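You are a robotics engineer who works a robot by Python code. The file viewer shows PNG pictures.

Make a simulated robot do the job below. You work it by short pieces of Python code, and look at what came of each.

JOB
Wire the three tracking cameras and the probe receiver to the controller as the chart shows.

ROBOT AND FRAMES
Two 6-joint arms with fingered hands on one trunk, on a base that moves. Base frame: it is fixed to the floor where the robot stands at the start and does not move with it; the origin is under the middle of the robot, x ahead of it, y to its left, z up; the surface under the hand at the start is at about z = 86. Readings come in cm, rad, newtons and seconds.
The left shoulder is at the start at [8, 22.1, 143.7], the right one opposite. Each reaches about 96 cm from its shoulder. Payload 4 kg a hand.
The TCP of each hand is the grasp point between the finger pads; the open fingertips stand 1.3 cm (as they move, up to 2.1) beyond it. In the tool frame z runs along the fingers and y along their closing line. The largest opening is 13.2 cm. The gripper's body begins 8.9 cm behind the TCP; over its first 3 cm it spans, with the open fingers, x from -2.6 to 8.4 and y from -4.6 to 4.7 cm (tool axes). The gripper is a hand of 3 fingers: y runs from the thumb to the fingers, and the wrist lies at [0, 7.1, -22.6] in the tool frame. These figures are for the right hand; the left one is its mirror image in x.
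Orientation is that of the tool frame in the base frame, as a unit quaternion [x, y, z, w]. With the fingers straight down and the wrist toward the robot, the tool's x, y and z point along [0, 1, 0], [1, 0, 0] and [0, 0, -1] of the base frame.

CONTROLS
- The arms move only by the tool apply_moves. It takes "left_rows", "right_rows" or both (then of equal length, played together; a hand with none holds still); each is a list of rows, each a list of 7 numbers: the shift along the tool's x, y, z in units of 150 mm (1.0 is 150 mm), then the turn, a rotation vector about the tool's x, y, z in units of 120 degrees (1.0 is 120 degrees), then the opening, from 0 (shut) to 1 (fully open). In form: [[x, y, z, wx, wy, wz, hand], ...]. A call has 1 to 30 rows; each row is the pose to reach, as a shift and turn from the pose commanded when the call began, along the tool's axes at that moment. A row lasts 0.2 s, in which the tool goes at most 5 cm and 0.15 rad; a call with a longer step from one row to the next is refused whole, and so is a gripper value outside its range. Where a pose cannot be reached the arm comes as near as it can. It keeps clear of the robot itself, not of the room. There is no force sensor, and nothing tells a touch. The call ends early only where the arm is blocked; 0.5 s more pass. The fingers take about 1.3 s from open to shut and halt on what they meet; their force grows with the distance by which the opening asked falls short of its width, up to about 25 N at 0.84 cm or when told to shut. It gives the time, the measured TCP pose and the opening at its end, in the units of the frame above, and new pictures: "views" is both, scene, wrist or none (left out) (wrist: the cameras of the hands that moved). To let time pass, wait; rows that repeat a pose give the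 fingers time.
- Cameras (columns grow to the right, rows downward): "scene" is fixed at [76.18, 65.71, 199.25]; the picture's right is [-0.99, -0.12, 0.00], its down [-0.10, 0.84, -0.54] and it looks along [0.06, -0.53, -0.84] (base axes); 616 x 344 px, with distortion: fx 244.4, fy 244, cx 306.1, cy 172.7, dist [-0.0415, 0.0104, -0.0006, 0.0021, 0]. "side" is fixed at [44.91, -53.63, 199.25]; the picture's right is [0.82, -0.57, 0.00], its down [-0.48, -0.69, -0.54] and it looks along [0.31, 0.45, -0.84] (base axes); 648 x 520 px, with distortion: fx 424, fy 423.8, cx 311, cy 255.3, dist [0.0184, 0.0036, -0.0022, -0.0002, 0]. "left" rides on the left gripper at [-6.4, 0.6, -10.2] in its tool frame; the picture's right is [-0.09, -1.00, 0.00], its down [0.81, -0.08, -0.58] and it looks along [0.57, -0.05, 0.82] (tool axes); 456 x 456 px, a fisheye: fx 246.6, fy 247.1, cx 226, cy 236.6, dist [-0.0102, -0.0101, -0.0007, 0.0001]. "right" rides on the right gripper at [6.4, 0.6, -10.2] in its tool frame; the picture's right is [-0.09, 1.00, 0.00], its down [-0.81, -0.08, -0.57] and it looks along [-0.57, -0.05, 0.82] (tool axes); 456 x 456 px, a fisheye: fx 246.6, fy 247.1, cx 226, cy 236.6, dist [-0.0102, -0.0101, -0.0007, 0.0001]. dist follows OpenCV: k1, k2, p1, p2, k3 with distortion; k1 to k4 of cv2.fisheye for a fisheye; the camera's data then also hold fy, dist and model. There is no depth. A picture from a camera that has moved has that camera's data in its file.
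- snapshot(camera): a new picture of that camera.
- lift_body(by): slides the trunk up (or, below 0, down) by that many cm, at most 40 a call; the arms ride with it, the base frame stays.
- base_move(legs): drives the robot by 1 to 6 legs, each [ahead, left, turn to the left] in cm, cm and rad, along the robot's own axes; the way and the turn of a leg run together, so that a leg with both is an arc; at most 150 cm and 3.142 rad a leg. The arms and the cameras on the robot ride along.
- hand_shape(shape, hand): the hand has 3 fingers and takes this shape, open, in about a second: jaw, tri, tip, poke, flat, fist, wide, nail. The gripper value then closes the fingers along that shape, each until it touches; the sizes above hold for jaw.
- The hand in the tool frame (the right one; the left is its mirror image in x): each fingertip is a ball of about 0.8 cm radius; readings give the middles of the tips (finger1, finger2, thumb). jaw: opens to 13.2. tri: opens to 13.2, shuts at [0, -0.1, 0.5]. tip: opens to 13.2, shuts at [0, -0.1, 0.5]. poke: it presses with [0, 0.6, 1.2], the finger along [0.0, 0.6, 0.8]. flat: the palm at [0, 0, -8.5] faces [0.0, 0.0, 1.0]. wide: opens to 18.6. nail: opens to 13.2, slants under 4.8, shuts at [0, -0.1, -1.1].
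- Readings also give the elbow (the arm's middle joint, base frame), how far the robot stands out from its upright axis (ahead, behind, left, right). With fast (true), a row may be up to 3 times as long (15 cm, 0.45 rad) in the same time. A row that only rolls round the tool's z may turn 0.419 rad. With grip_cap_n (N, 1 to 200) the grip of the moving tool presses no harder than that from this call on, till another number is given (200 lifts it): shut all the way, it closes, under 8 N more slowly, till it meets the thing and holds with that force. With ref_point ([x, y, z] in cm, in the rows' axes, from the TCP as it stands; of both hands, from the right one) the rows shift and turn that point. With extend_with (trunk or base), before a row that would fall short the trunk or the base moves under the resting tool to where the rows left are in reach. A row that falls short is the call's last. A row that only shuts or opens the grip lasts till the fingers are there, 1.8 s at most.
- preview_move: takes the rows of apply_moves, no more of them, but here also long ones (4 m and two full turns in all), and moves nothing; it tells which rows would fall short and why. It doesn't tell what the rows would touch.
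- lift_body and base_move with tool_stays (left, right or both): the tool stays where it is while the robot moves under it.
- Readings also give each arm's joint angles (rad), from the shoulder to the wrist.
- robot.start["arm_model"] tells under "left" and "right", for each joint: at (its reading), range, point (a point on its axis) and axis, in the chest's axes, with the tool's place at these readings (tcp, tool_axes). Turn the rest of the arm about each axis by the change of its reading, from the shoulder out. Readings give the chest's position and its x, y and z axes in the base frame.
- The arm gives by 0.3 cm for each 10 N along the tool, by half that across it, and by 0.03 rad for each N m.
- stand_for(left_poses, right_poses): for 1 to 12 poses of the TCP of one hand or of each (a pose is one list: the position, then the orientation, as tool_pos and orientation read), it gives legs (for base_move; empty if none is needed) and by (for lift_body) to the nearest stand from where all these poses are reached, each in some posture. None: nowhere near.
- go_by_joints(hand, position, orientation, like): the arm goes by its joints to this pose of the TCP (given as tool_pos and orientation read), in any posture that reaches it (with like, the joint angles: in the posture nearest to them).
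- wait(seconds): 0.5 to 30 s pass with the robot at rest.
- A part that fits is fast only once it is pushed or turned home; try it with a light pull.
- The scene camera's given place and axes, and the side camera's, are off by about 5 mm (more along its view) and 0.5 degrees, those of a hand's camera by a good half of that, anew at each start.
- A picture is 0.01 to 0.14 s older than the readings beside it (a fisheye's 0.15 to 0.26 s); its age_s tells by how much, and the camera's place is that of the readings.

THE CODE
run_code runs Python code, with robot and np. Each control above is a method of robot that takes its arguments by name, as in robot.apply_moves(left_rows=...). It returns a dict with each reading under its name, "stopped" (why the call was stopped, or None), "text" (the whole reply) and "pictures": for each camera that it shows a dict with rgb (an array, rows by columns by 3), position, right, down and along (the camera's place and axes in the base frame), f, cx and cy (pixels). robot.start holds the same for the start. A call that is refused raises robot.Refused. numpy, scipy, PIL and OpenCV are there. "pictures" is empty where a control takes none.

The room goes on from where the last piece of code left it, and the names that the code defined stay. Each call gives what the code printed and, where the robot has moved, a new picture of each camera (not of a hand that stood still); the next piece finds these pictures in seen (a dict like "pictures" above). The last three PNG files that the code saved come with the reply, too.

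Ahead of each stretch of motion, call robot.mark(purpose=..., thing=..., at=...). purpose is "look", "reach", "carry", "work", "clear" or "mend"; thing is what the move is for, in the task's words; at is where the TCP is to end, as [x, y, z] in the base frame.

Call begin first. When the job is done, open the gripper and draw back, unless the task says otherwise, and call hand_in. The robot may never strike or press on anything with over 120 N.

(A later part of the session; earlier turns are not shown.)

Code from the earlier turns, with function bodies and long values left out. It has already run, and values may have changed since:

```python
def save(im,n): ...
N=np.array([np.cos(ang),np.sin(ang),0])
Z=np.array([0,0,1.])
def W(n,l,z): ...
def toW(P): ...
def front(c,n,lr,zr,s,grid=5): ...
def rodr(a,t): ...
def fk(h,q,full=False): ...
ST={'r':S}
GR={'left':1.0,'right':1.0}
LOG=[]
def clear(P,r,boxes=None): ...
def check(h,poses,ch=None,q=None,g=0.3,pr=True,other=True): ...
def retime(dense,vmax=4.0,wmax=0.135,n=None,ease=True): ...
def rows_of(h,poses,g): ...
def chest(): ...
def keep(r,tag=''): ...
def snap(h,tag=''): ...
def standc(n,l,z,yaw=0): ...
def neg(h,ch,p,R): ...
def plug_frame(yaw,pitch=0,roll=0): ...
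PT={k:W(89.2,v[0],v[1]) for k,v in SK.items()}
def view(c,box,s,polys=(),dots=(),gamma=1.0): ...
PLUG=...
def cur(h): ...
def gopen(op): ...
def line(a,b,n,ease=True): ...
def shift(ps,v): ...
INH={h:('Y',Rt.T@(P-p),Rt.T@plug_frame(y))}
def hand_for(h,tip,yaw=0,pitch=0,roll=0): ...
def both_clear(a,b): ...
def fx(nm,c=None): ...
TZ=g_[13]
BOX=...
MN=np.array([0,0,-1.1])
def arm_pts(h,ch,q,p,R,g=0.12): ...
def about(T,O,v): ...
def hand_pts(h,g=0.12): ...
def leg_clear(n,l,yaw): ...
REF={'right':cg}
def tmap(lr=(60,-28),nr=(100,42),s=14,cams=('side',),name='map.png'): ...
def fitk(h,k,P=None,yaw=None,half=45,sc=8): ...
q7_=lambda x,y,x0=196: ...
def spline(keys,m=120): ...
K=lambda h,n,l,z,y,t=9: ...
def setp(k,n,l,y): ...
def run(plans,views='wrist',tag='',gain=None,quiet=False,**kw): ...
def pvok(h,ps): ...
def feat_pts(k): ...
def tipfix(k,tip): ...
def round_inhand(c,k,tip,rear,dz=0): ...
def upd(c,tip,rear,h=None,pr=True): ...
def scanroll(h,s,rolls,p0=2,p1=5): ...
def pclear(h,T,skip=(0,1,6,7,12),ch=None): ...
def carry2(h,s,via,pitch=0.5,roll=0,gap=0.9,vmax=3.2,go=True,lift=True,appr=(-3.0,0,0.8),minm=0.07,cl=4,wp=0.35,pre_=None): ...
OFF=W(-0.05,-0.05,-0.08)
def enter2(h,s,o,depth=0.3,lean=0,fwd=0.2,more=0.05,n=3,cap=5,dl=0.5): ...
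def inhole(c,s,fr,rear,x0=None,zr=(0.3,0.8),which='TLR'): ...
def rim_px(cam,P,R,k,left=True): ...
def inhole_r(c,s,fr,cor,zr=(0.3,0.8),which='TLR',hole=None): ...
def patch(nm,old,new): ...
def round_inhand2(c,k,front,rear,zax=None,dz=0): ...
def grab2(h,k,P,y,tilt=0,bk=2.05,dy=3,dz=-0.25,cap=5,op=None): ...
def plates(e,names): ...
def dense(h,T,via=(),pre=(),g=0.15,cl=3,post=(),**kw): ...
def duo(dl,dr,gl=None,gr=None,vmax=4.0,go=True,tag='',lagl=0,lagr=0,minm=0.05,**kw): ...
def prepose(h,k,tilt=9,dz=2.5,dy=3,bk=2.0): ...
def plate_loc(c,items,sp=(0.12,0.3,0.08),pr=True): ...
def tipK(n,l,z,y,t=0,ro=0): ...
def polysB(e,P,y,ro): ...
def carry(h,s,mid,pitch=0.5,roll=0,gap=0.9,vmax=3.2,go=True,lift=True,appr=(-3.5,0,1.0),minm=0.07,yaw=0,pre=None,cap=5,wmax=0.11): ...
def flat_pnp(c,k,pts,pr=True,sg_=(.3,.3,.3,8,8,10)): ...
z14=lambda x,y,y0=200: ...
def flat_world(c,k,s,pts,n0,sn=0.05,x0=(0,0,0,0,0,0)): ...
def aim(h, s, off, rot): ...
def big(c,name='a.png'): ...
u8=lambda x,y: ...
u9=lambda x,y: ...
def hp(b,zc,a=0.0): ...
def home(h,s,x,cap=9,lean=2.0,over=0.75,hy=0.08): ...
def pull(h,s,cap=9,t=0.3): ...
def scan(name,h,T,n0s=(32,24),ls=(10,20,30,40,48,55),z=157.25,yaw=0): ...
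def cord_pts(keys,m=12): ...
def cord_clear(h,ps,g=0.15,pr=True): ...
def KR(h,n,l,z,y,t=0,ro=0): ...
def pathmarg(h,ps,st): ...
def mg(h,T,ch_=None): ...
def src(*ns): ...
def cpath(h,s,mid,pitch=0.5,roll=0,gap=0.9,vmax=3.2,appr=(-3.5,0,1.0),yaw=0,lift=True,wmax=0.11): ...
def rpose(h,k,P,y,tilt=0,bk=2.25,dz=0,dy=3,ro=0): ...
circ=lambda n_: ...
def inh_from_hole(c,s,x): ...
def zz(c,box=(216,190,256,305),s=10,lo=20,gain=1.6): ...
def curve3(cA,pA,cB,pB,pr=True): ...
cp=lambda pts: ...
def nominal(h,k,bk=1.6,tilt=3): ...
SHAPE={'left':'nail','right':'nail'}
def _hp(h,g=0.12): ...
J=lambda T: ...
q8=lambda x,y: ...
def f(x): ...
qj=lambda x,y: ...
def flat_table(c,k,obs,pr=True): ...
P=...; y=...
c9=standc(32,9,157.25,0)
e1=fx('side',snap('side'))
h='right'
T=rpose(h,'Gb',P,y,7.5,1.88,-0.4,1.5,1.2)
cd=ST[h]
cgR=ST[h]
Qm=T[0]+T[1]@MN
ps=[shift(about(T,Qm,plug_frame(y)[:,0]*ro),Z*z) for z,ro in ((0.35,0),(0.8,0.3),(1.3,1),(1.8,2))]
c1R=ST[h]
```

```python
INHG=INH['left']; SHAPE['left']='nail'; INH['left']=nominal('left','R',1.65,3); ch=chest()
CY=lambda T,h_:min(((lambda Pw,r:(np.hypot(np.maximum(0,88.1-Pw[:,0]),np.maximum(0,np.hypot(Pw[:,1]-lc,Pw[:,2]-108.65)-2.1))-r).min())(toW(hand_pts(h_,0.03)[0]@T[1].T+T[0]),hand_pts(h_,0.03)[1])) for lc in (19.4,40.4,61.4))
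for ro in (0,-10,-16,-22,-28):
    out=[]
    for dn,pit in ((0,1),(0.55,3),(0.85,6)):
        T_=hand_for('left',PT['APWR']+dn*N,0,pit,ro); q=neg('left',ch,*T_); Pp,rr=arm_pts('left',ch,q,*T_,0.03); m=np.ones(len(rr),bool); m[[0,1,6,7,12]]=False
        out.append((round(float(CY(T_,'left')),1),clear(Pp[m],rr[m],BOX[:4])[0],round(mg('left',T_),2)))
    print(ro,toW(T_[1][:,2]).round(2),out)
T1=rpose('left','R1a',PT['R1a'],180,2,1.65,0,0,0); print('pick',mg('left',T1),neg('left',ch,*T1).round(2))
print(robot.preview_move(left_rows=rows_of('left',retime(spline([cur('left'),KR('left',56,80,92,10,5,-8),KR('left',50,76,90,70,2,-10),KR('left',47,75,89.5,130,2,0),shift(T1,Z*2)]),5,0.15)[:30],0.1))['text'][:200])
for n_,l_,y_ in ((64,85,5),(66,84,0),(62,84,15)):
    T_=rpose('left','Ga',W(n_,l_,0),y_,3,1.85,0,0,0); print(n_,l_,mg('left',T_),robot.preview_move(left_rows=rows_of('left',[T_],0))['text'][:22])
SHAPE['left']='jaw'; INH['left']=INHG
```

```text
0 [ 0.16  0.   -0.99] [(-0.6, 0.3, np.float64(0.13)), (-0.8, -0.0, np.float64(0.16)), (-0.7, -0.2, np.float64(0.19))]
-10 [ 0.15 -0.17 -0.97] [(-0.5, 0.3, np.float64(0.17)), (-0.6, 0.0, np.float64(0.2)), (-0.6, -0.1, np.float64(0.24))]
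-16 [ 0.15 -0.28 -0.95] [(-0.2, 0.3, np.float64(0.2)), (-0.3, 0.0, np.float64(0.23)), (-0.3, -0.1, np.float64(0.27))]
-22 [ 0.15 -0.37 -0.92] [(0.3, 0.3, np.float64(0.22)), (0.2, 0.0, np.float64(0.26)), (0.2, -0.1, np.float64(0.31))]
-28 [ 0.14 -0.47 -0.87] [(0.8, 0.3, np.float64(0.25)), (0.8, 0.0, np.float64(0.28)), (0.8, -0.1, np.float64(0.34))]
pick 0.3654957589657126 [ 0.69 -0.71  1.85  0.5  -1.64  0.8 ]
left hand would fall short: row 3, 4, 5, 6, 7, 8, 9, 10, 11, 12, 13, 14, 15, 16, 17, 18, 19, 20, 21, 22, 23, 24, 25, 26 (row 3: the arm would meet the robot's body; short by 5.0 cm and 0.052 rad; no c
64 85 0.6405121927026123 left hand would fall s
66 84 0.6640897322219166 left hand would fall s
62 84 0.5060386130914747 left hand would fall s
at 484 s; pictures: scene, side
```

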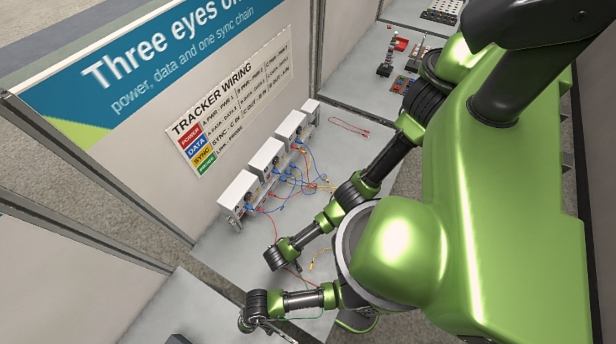

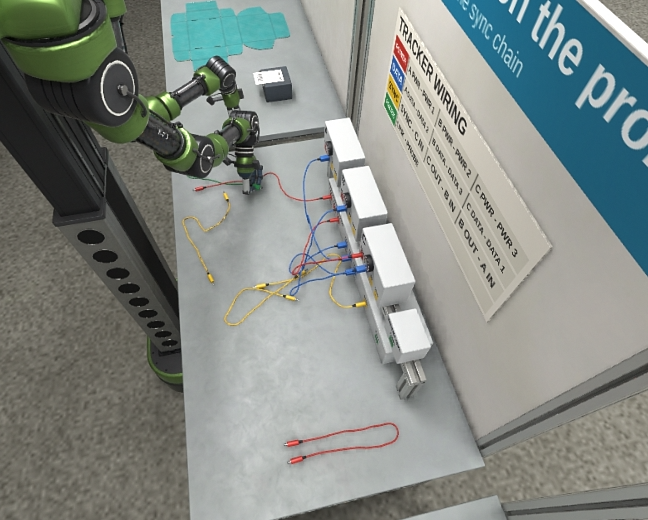

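```python
def elbow(h,T,ch_=None):
    c_=ch_ or chest(); q=neg(h,c_,*T); return toW(fk(h,q,True)[3][2]@c_[1].T+c_[0])
for n_,l_,z_,y_,t_,ro in ((60,92,95,-20,15,0),(62,92,95,0,10,0),(62,92,95,-10,5,-8),(62,90,93,-10,5,-12),(64,90,93,-15,5,-15),(60,90,93,5,5,-12),(64,92,93,-20,5,-5)):
    print(elbow('left',J(KR('left',n_,l_,z_,y_,t_,ro))).round(1),end=' ')
print('\nright',elbow('right',K('right',60,15,103,0,16)).round(1),elbow('right',K('right',64,12,103,-18,7)).round(1),elbow('right',K('right',63,23,105,0,16)).round(1))
print('R1a',elbow('left',T1).round(1),'Y1a draw',elbow('left',KR('left',41.5,64.5,89.3,70,2,-8)).round(1))
for k_ in (KR('left',56,80,92,10,5,-8),KR('left',50,76,90,70,2,-10),KR('left',47,75,89.5,130,2,0),KR('left',50,76,90,40,2,-10),KR('left',56,76,90,40,2,-10),KR('left',64,85,87,5,3,0)): print(elbow('left',k_).round(1),round(mg('left',k_),2))
```

```text
[ 27.   64.6 124.2] [ 27.   70.7 122.6] [ 30.2  70.5 121.5] [ 30.3  70.8 121.4] [ 32.4  72.1 120.7] [ 29.1  69.9 122. ] [ 30.6  71.4 121.3] 
right [ 27.   43.3 123.7] [ 34.   36.4 120.3] [ 23.1  35.4 123.9]
R1a [ 23.8  63.1 126.3] Y1a draw [ 35.2  93.1 123.7]
[ 22.1  78.3 124.3] 0.53
[ 21.4  80.9 124.9] 0.18
[ 21.8  73.6 124.6] 0.11
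[ 21.4  83.4 125.4] 0.27
[ 25.5  80.2 122.8] 0.23
[ 31.3  76.5 120.7] 0.64
at 484 s; pictures: none, as the robot has not moved
```

```python
SHAPE['left']='nail'; INH['left']=nominal('left','R',1.65,3)
TA=hand_for('left',PT['APWR'],0,1,-23); TAh=hand_for('left',PT['APWR']+0.85*N,0,5,-23)
for st in ((24,55,0),(20,55,0),(16,55,0),(22,60,0),(18,62,0),(28,55,10),(24,55,10),(20,55,10)):
    c_=standc(st[0],st[1],157.25,st[2]); loc_=lambda e_:(rodr(Z,-np.radians(st[2]))@(e_-[st[0],st[1],0]))[:2].round(1).tolist()
    o_=[]
    for T_ in (T1,shift(T1,Z*3),KR('left',48,74,89.5,120,2,-5),KR('left',52,74,90,60,3,-12),TA,TAh,rpose('left','Ga',W(64,85,0),5,3,1.85,0,0,0)):
        m_=mg('left',T_,c_); o_.append((round(float(m_),2),loc_(elbow('left',T_,c_)) if m_>-9 else None))
    print(st,round(leg_clear(*st),1),o_, 'right',round(mg('right',KR('right',55,50,89.5,-25,10,15),c_),2))
SHAPE['left']='jaw'; INH['left']=INHG
```

```text
(24, 55, 0) 2.0 [(0.45, [-7.0, 16.6]), (0.39, [-8.0, 16.2]), (0.09, [-4.1, 22.6]), (0.12, [-2.8, 24.8]), (0.32, [27.2, 19.3]), (0.38, [26.5, 19.4]), (0.6, [6.3, 21.9])] right 0.19
(20, 55, 0) 2.1 [(0.46, [-4.2, 18.5]), (0.39, [-5.1, 18.3]), (0.05, [-0.4, 22.4]), (0.1, [0.7, 23.6]), (0.39, [31.2, 19.0]), (0.45, [30.4, 19.1]), (0.59, [10.3, 22.0])] right 0.2
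(16, 55, 0) 3.1 [(0.46, [-1.0, 19.9]), (0.39, [-1.9, 19.7]), (0.03, [3.4, 22.2]), (0.09, [4.4, 22.7]), (0.36, [35.5, 18.7]), (0.4, [34.7, 18.7]), (0.6, [14.4, 22.1])] right 0.23
(22, 60, 0) -3.0 [(0.63, [-7.0, 22.1]), (0.59, [-8.0, 22.1]), (0.14, [-1.2, 24.6]), (0.07, [0.9, 25.3]), (0.34, [29.7, 17.2]), (0.4, [29.0, 17.3]), (0.5, [8.5, 22.0])] right 0.25
(18, 62, 0) -4.1 [(0.68, [-3.3, 23.2]), (0.61, [-4.3, 23.3]), (0.13, [2.9, 23.7]), (0.05, [4.8, 23.6]), (0.41, [34.1, 15.7]), (0.45, [33.4, 15.8]), (0.48, [12.8, 21.3])] right 0.29
(28, 55, 10) -0.4 [(0.5, [-8.2, 20.5]), (0.44, [-9.2, 20.4]), (0.11, [-3.6, 25.5]), (0.11, [-1.7, 27.1]), (0.31, [26.4, 15.7]), (0.38, [25.7, 15.9]), (0.57, [6.2, 22.4])] right 0.18
(24, 55, 10) -0.4 [(0.5, [-5.0, 21.5]), (0.43, [-5.9, 21.5]), (0.07, [-0.1, 24.3]), (0.09, [1.4, 25.2]), (0.39, [30.3, 14.7]), (0.45, [29.6, 14.8]), (0.57, [10.2, 21.7])] right 0.19
(20, 55, 10) 0.4 [(0.49, [-1.5, 22.0]), (0.43, [-2.4, 22.0]), (0.05, [3.6, 23.2]), (0.08, [4.8, 23.5]), (0.35, [34.5, 13.5]), (0.39, [33.7, 13.7]), (0.58, [14.3, 20.9])] right 0.21
at 484 s; pictures: none, as the robot has not moved
```

```python
def place_pose(h,P,yaw,dz=0.05):
    k,Pt,Rp=INH[h]; R=plug_frame(yaw)@Rp.T; return W(*toW(P)[:2],TZ+PLUG[k]['t']/2+dz)-OFF*0-R@Pt,R
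TL=place_pose('left',W(64.5,85,0),5,0.02); print(toW(TL[0]).round(2))
dl=spline([cur('left'),J(KR('left',64,89,91.5,0,4,-6)),shift(TL,Z*1.2),TL])
dr=spline([cur('right'),KR('right',63.8,65,89.3,-27,9,11),KR('right',62,58,89.6,-28,10,16),KR('right',60,51,89.8,-28,10,17)])
b=retime(dr,2.6); a=[dl[0]]*1+retime(dl,2.0,n=len(b)+2); b=b+[b[-1]]*(len(a)-len(b)); bc=both_clear(a,b)
A_=check('left',a,g=0.1,other=False); B_=check('right',b,g=0.1,other=False)
t=robot.preview_move(left_rows=rows_of('left',a,0),right_rows=rows_of('right',b,0))['text']; print(bc,t[:200].split('\n')[0])
if t.startswith('every row') and bc>1.5 and B_['marg']>0.04:
    robot.mark(purpose='carry',thing='green probe lead: set one end aside to free the red lead lying on it',at=TL[0].tolist())
    r=run({'left':(a,0),'right':(b,0)},tag='layGa',grip_cap_n=8)
    save(np.hstack([view(ST['left'],(196,165,266,270),7,gamma=0.6),view(ST['right'],(196,200,266,305),7,gamma=0.6)]),'d2.png')
    tmap((92,42),(82,36),24,cams=('side',),name='map2.png')
```

```text
[64.11 84.92 87.39]
left {'n': 13, 'marg': np.float64(0.58), 'at': 10, 'jstep': np.float64(0.11), 'clear': (-0.1, 8, 12), 'cat': 12, 'other': None, 'qend': [0.03, -0.35, 1.71, -0.72, -1.4, -1.4]}
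right {'n': 13, 'marg': np.float64(0.09), 'at': 1, 'jstep': np.float64(0.18), 'clear': (1.7, 8, 0), 'cat': 0, 'other': None, 'qend': [-0.9, -0.29, 1.73, -0.21, -1.82, -0.11]}
6.4 every row is in reach
left W [64.19 84.85 87.47] err [ 0.08 -0.07  0.08] [-0.3 -0.2 -0.1] open 1.33 [[-1.2, 1.38, 0.37], [1.26, 1.39, 0.58], [0.02, -1.53, 0.41]] t 487.4
right W [60.26 50.94 88.48] err [-0.06 -0.25 -0.28] [-0.2  0.1 -0.3] open 1.25 [[1.24, 1.39, -1.11], [-1.17, 1.29, -1.05], [0.06, -1.49, -1.23]] t 487.4
at 487 s; pictures: scene, right, left, side, d2.png, map2.png
```

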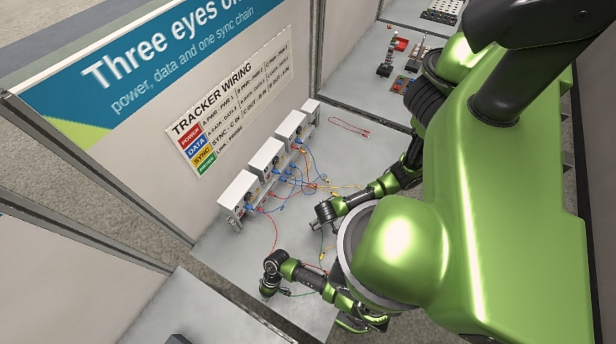

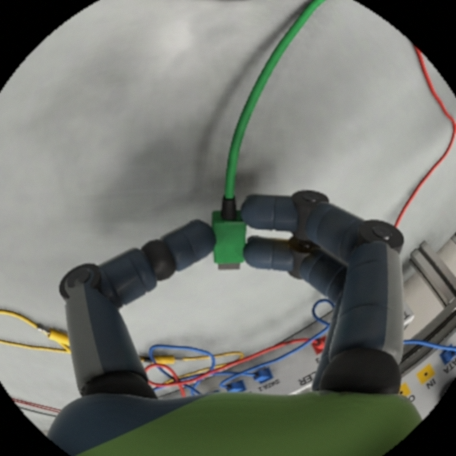

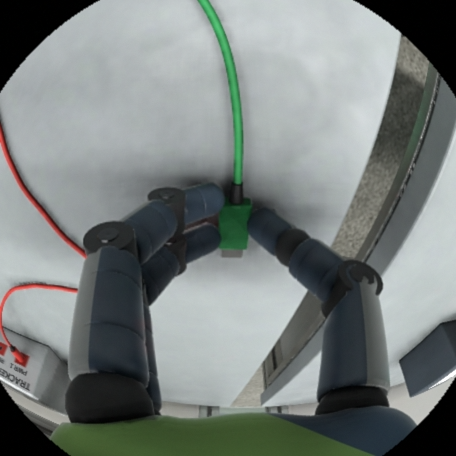

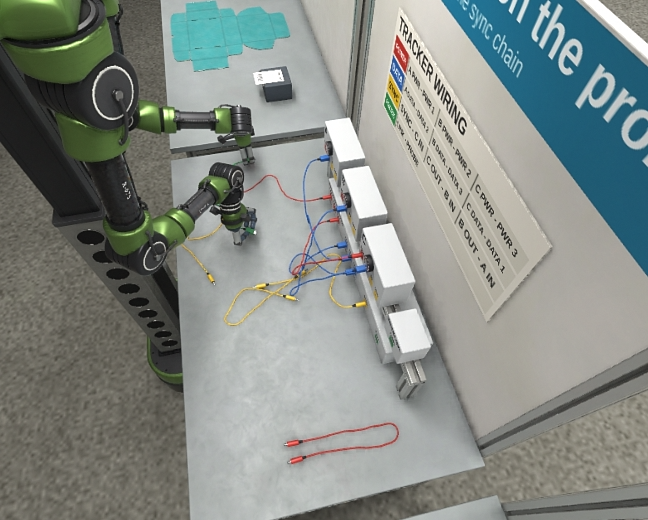

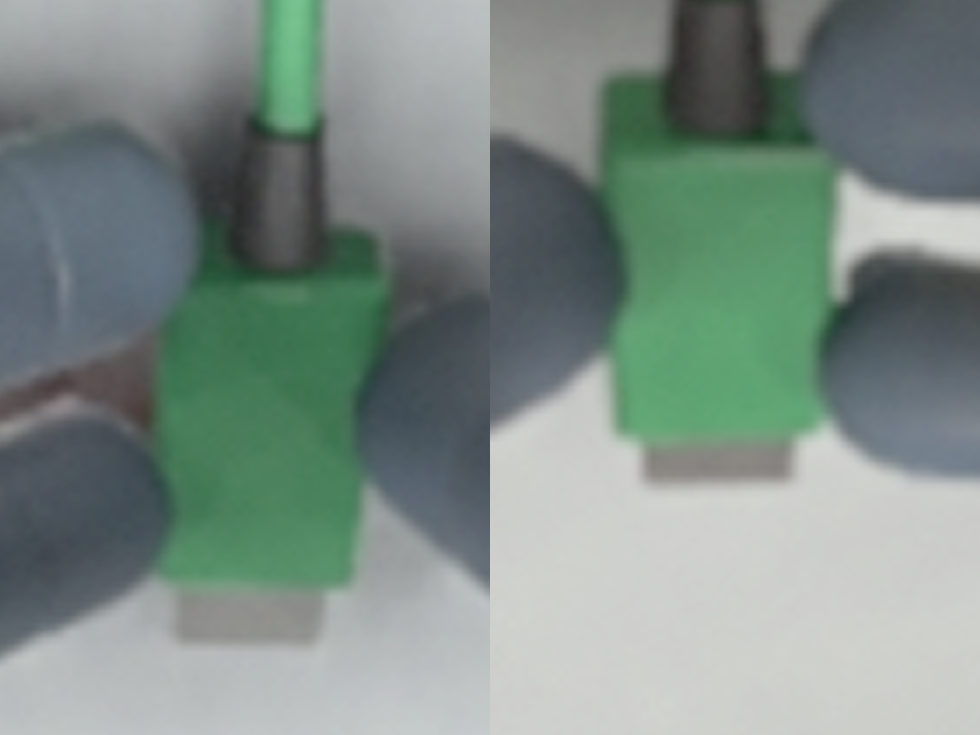

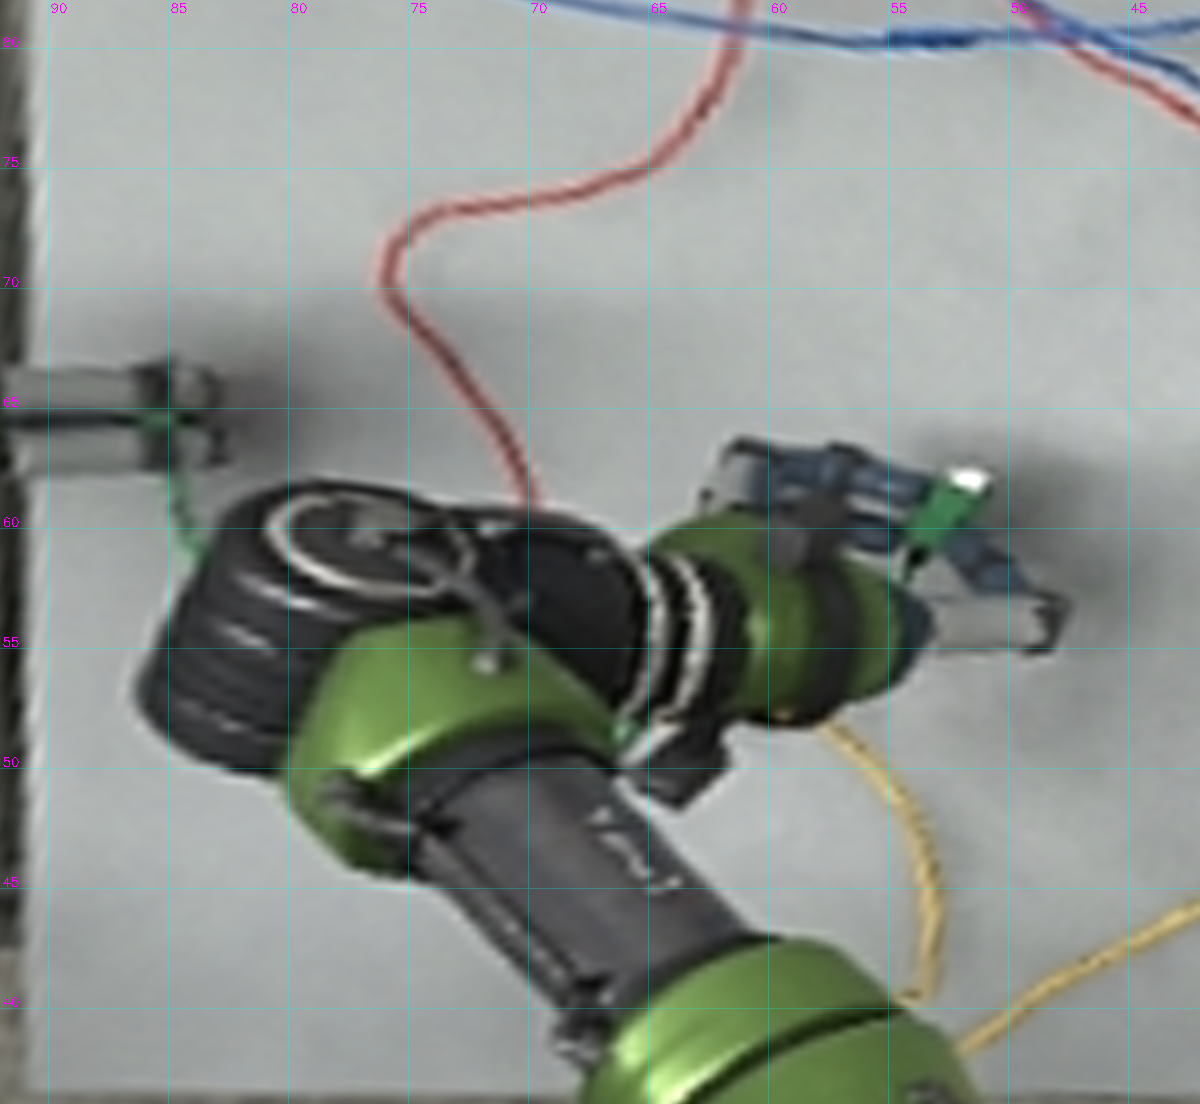

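```python
tmap((92,42),(82,36),24,cams=('scene',),name='map2.png')
save(np.hstack([view(ST['left'],(0,0,260,300),3,gamma=0.8),view(ST['right'],(196,0,456,300),3,gamma=0.8)]),'a.png')
```

```text
at 487 s; pictures: map2.png, a.png
```

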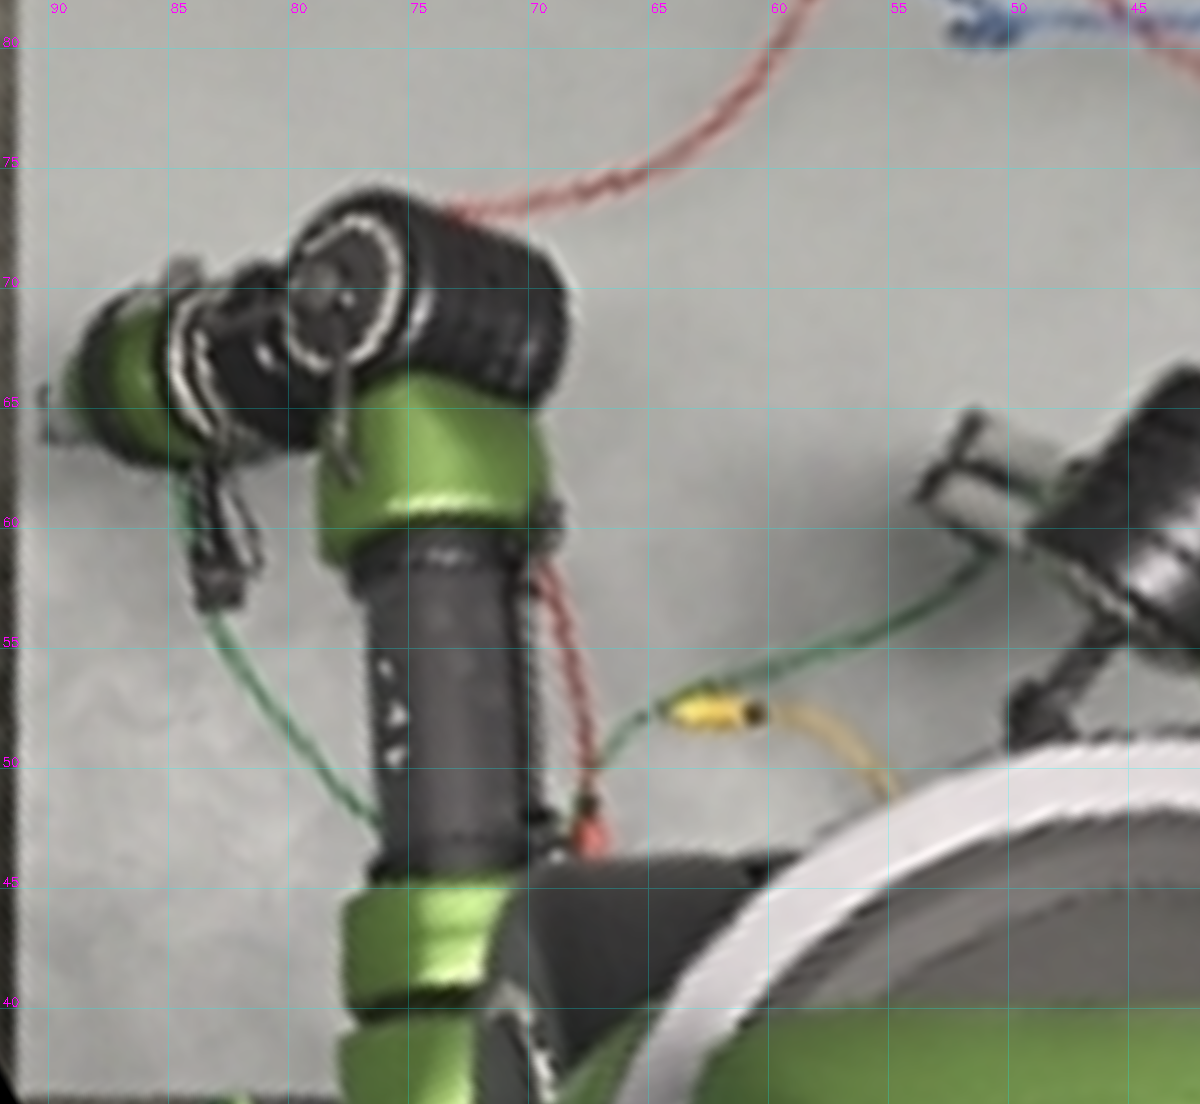

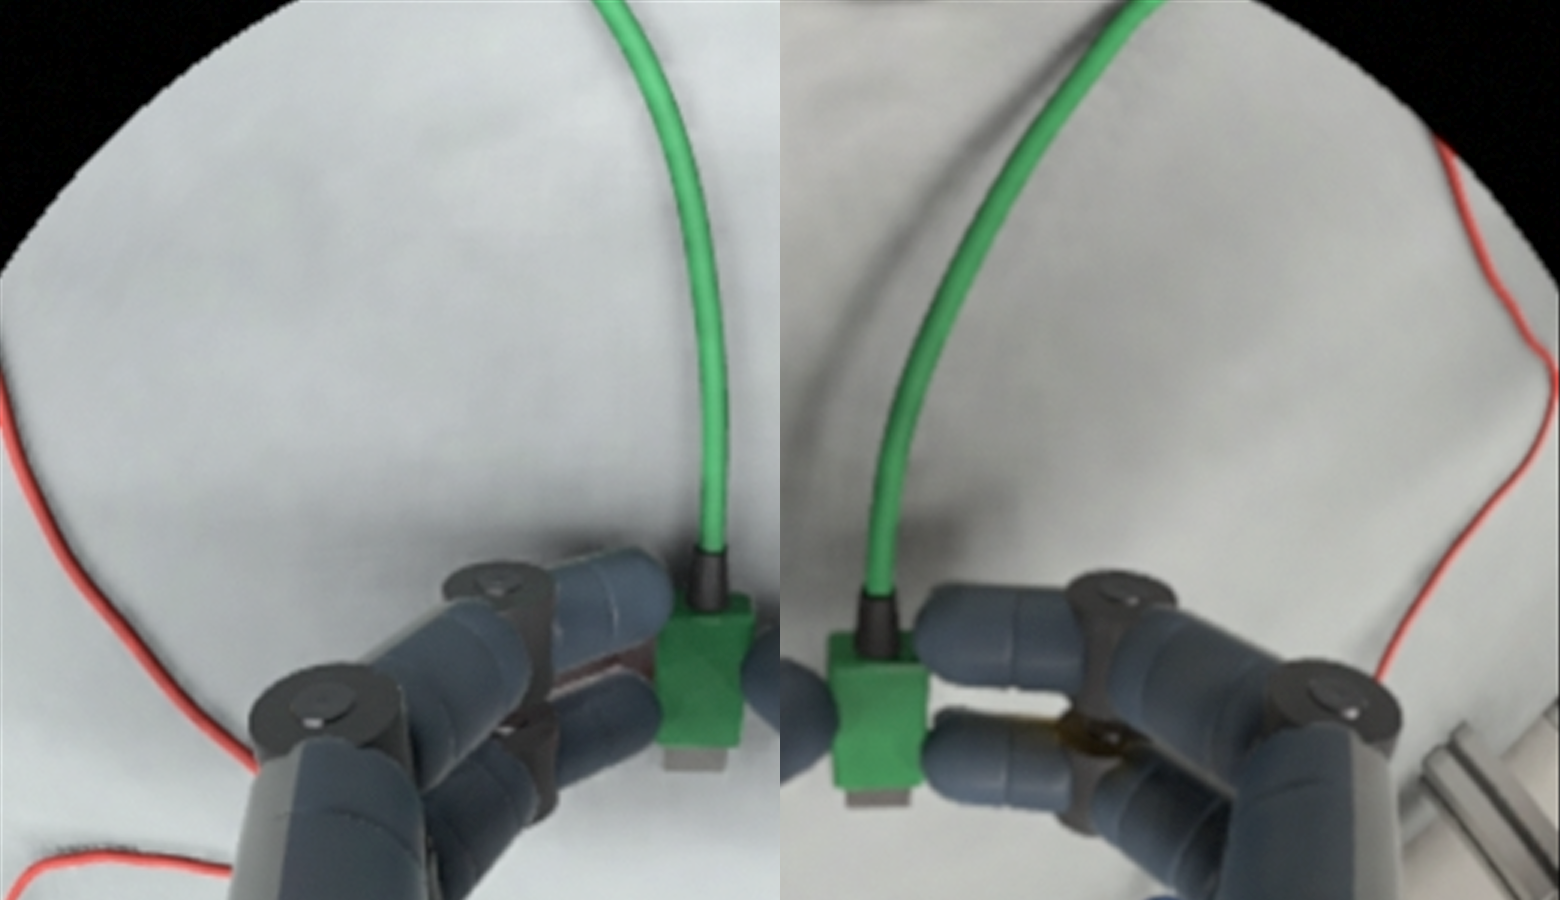

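```python
setp('R1a',46.4,67.4,180); setp('Y1a',52.3,62.3,88)
SHAPE['left']='nail'; T1=rpose('left','R1a',PT['R1a'],180,2,1.65,0,0,0)
for T_ in (T1,shift(T1,Z*3),KR('left',48,68,89.5,120,2,-5),KR('left',52,70,90,60,3,-14)):
    e_=elbow('left',T_); print(e_.round(1),np.hypot(e_[0]-16,e_[1]-55).round(1),round(mg('left',T_),2))
SHAPE['left']='jaw'
TL=place_pose('left',W(72,85,0),8,0.02); T0=cur('left'); dl=spline([T0,shift(T0,W(1.5,0,0.6)),shift(TL,W(-1.5,0,0.6)),TL]); dr=line(cur('right'),shift(cur('right'),W(7.5,-0.5,0)),10,False)
a=retime(dl,2.0); b=retime([cur('right')]+dr,2.0,n=len(a)); check('left',a,g=0.1); check('right',b,g=0.1); cord_clear('right',b,g=0.1)
t=robot.preview_move(left_rows=rows_of('left',a,0),right_rows=rows_of('right',b,0))['text']; print(t[:200].split('\n')[0])
if t.startswith('every row'):
    robot.mark(purpose='carry',thing='green probe lead: slide it clear of the red power plug',at=TL[0].tolist())
    r=run({'left':(a,0),'right':(b,0)},tag='layGa',grip_cap_n=8)
    tmap((92,42),(82,36),20,cams=('scene','side'),name='map2.png')
```

```text
[ 19.2  82.8 126.5] 28.0 0.43
[ 18.1  83.1 127.3] 28.2 0.39
[ 24.5  84.9 124. ] 31.1 0.34
[ 25.8  86.2 123.7] 32.7 0.2
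left {'n': 7, 'marg': np.float64(0.54), 'at': 4, 'jstep': np.float64(0.05), 'clear': (-0.1, 8, 12), 'cat': 6, 'other': np.float64(14.2), 'qend': [0.03, -0.14, 1.53, -0.71, -1.46, -1.38]}
right {'n': 7, 'marg': np.float64(0.19), 'at': 0, 'jstep': np.float64(0.04), 'clear': (2.3, 8, 12), 'cat': 0, 'other': np.float64(12.4), 'qend': [-0.69, -0.15, 1.61, -0.28, -1.78, -0.31]}
{'B1': (13.7, 6, 15), 'B2': (13.2, 6, 15), 'B3': (9.2, 6, 7), 'R2': (11.2, 6, 6)} of 7
every row is in reach
left W [71.69 84.91 87.41] err [0.08 0.01 0.02] [ 0.1  0.4 -0.1] open 1.48 [[-1.27, 1.46, 0.46], [1.26, 1.39, 0.58], [0.02, -1.53, 0.41]] t 489.4
right W [67.98 50.61 88.63] err [0.19 0.04 0.01] [ 0.3 -0.  -0. ] open 1.23 [[1.24, 1.39, -1.11], [-1.17, 1.29, -1.05], [0.06, -1.49, -1.23]] t 489.4
at 489 s; pictures: scene, right, left, side, map2.png
```

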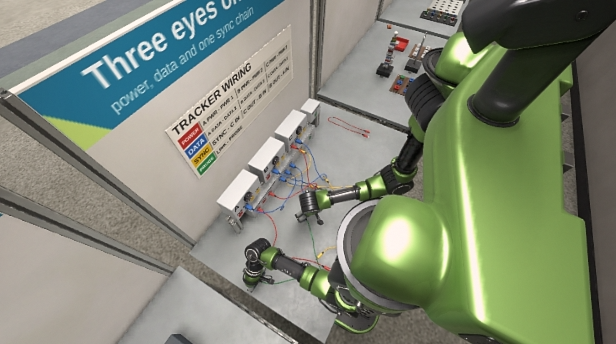

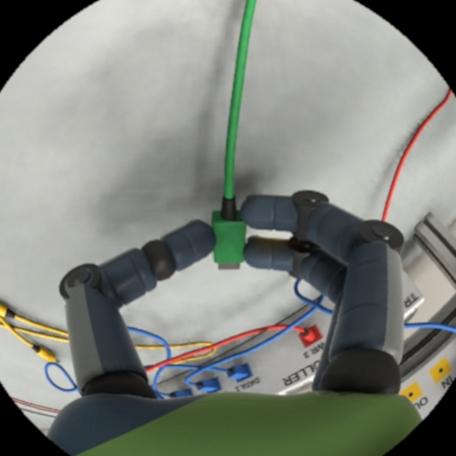

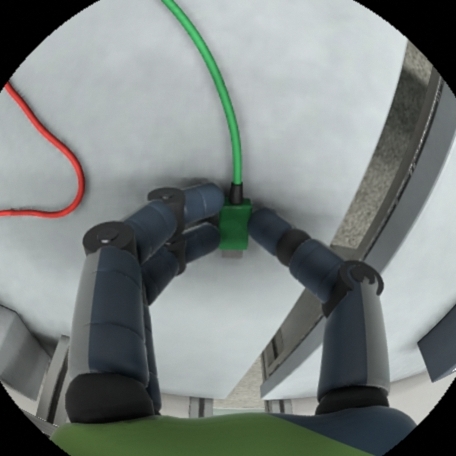

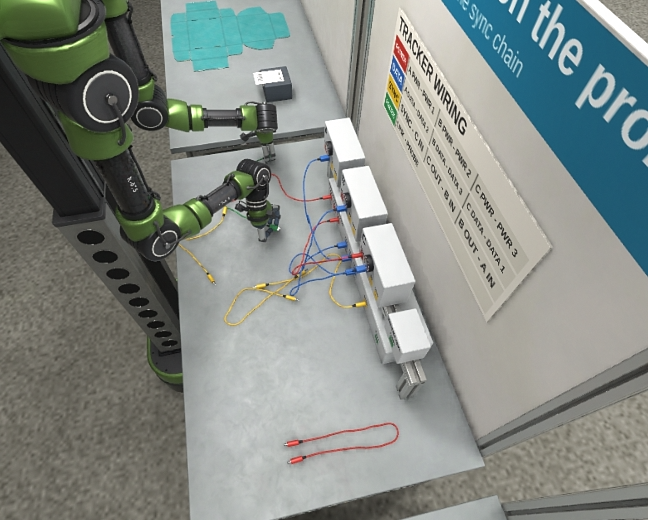

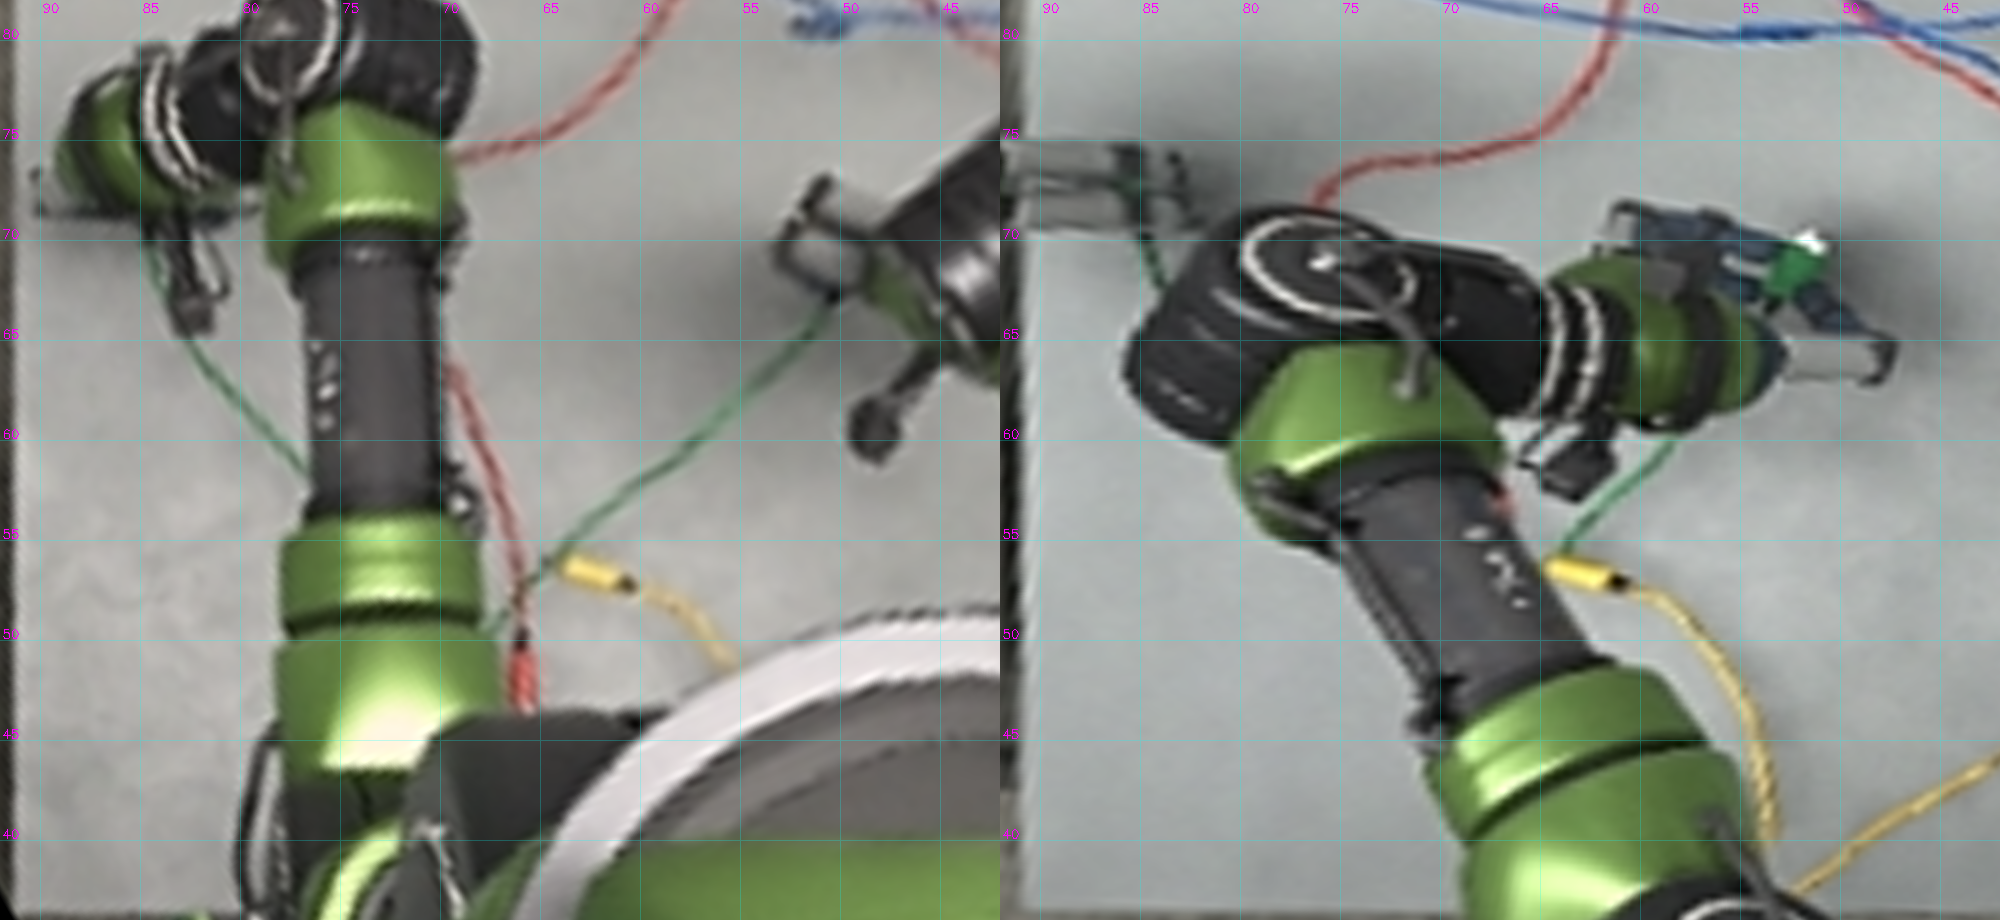

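```python
setp('R1a',48.0,65.9,180); setp('Ga',72,85,8); setp('Y1a',53.5,62.6,75)
h='left'; T0=cur(h); T1=shift(T0,W(-0.5,-0.3,3.6))
robot.mark(purpose='clear',thing='green probe plug set aside',at=T1[0].tolist())
r=run({h:([T0]+retime([T0,T1],2.0),gopen(2.4))},views='none')
keep(robot.hand_shape(shape='nail',hand='left')); SHAPE[h]='nail'; GR[h]=1.0
T=rpose(h,'R1a',PT['R1a']-OFF,180,2,1.65,2.5,0,0)
keys=[cur(h),KR(h,65,81,92,40,3,-9),KR(h,57,75,91.5,90,2,-10),KR(h,51,69.5,90.7,140,2,-3),T]
ps=retime(spline(keys),4); d=check(h,ps,g=0.4); l=pvok(h,ps)
if d and d['marg']>0.05 and d['other']>1.5 and 'every row' in l:
    robot.mark(purpose='reach',thing='red power plug',at=T[0].tolist())
    r=run({h:(ps,np.maximum(np.linspace(0.9,-1.0,len(ps)),gopen(1.8)))},tag='preR1a'); c=ST[h]
    P,y=fitk(h,'R1a')
```

```text
left W [71.17 84.55 90.76] err [ 0.02 -0.06 -0.24] [-0.   0.1  0. ] open 2.63  t 491.7
left {'n': 25, 'marg': np.float64(0.05), 'at': 11, 'jstep': np.float64(0.17), 'clear': (2.6, 8, 6), 'cat': 23, 'other': np.float64(8.2), 'qend': [-0.4, -0.7, 1.92, 0.76, -1.08, 1.66]}
preview: every row is in reach
at 493 s; pictures: scene, left, side
```

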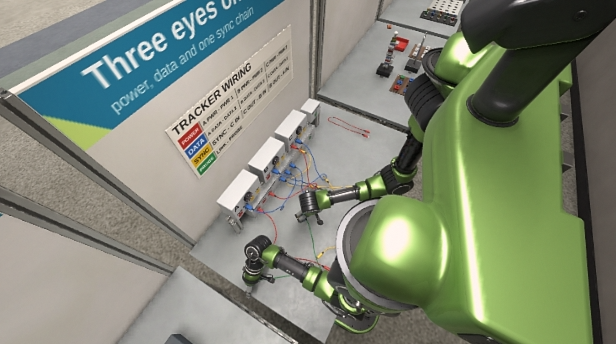

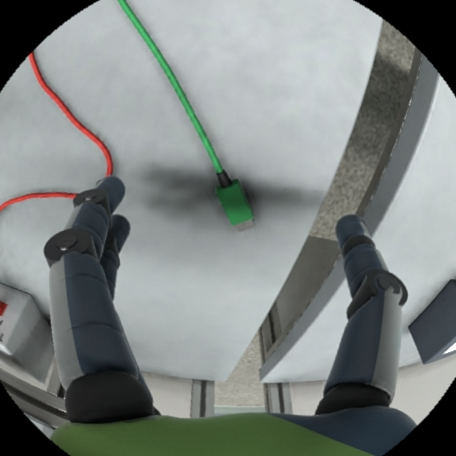

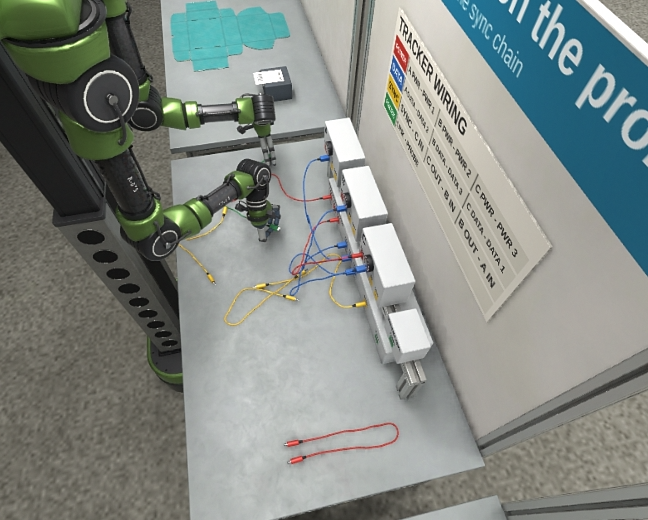

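```python
setp('Ga',71.7,85.3,30)
keys=[cur(h),KR(h,65,81,92,40,3,-12),KR(h,57,75,91.3,90,2,-15),KR(h,51,69.5,90.5,140,2,-5),T]
ps=retime(spline(keys),4); d=check(h,ps,g=0.4); l=pvok(h,ps)
if d and d['marg']>0.05 and d['other']>1.5 and 'every row' in l:
    robot.mark(purpose='reach',thing='red power plug',at=T[0].tolist())
    r=run({h:(ps,np.maximum(np.linspace(0.9,-1.0,len(ps)),gopen(1.8)))},tag='preR1a'); c=ST[h]
    P,y=fitk(h,'R1a')
```

```text
left {'n': 26, 'marg': np.float64(0.15), 'at': 12, 'jstep': np.float64(0.18), 'clear': (2.6, 8, 6), 'cat': 24, 'other': np.float64(8.3), 'qend': [-0.4, -0.7, 1.92, 0.76, -1.08, 1.66]}
preview: every row is in reach
left W [48.48 65.92 88.41] err [ 0.18 -0.03 -0.08] [0.3 0.  0.3] open 1.82  t 498.3
plug moved by [0.04 0.01] yaw 181.5 rms 0.203 1089
crop origin 187 168 scale 8
at 498 s; pictures: scene, left, side, d1.png
```

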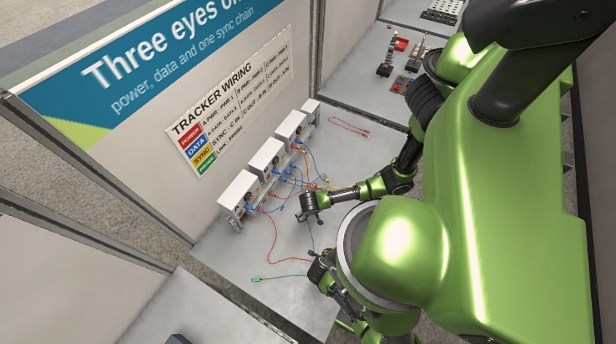

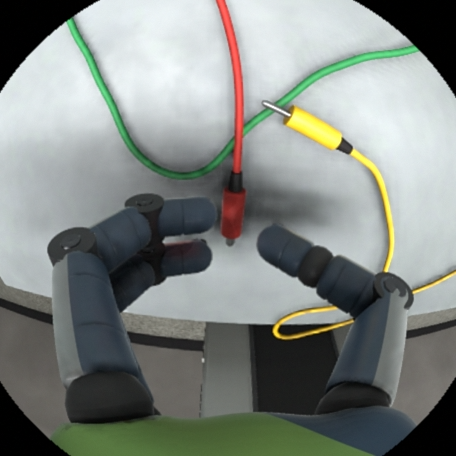

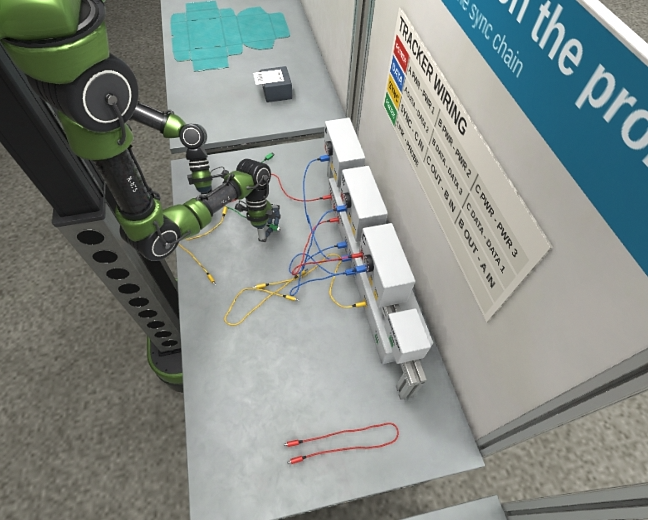

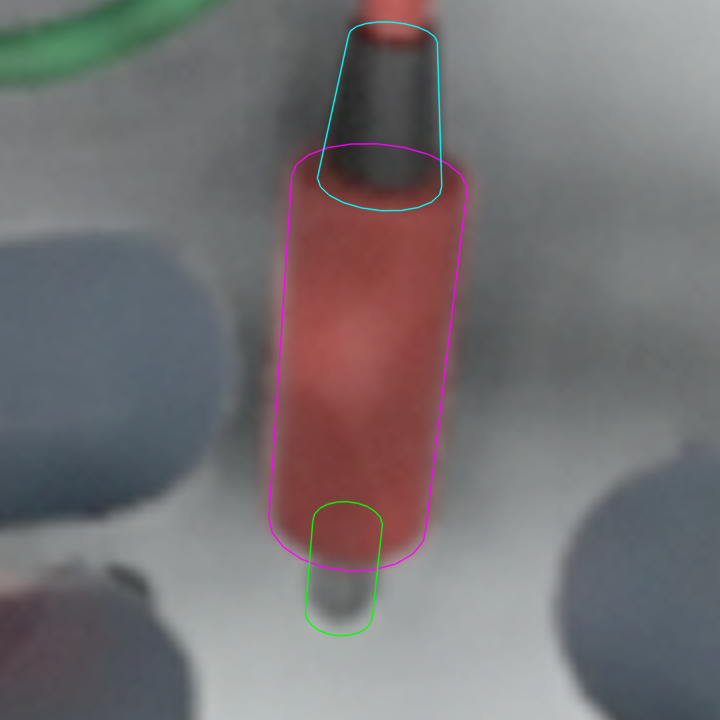

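```python
T=rpose(h,'R1a',P-plug_frame(y)[:,0]*0.04,y,2.5,1.62,-0.34,0.5,0)
robot.mark(purpose='reach',thing='red power plug',at=T[0].tolist())
r=run({h:(line(cur(h),T,3),None)},tag='down'); cd=ST[h]
r=run({h:([T]*2,0)},tag='shut',grip_cap_n=6); cgL=ST[h]; REF[h]=cgL
ps=[shift(T,Z*z) for z in (0.3,0.7,1.2,1.7)]; robot.mark(purpose='carry',thing='red power plug to camera A PWR',at=ps[-1][0].tolist())
r=run({h:(ps,0)},tag='lift',grip_cap_n=6); c1=ST[h]
save(np.hstack([view(x,(196,200,266,305),7,gamma=0.6) for x in (cd,cgL,c1)]),'d1.png')
```

```text
left W [48.36 65.98 85.8 ] err [0.01 0.01 0.14] [-0.1 -0.5  0. ] open 1.87  t 499.5
left W [48.36 65.92 85.89] err [ 0.02 -0.05  0.23] [ 0.  -0.6  0.1] open 0.94 [[-1.1, 1.2, -1.04], [1.15, 1.04, -1.09], [0.04, -1.36, -1.26]] t 500.6
left W [48.37 65.92 87.17] err [ 0.02 -0.05 -0.18] [ 0.2 -0.3  0.2] open 0.83 [[-1.1, 1.2, -1.04], [1.15, 1.04, -1.09], [-0.02, -1.32, -1.21]] t 501.9
at 502 s; pictures: scene, left, side, d1.png
```

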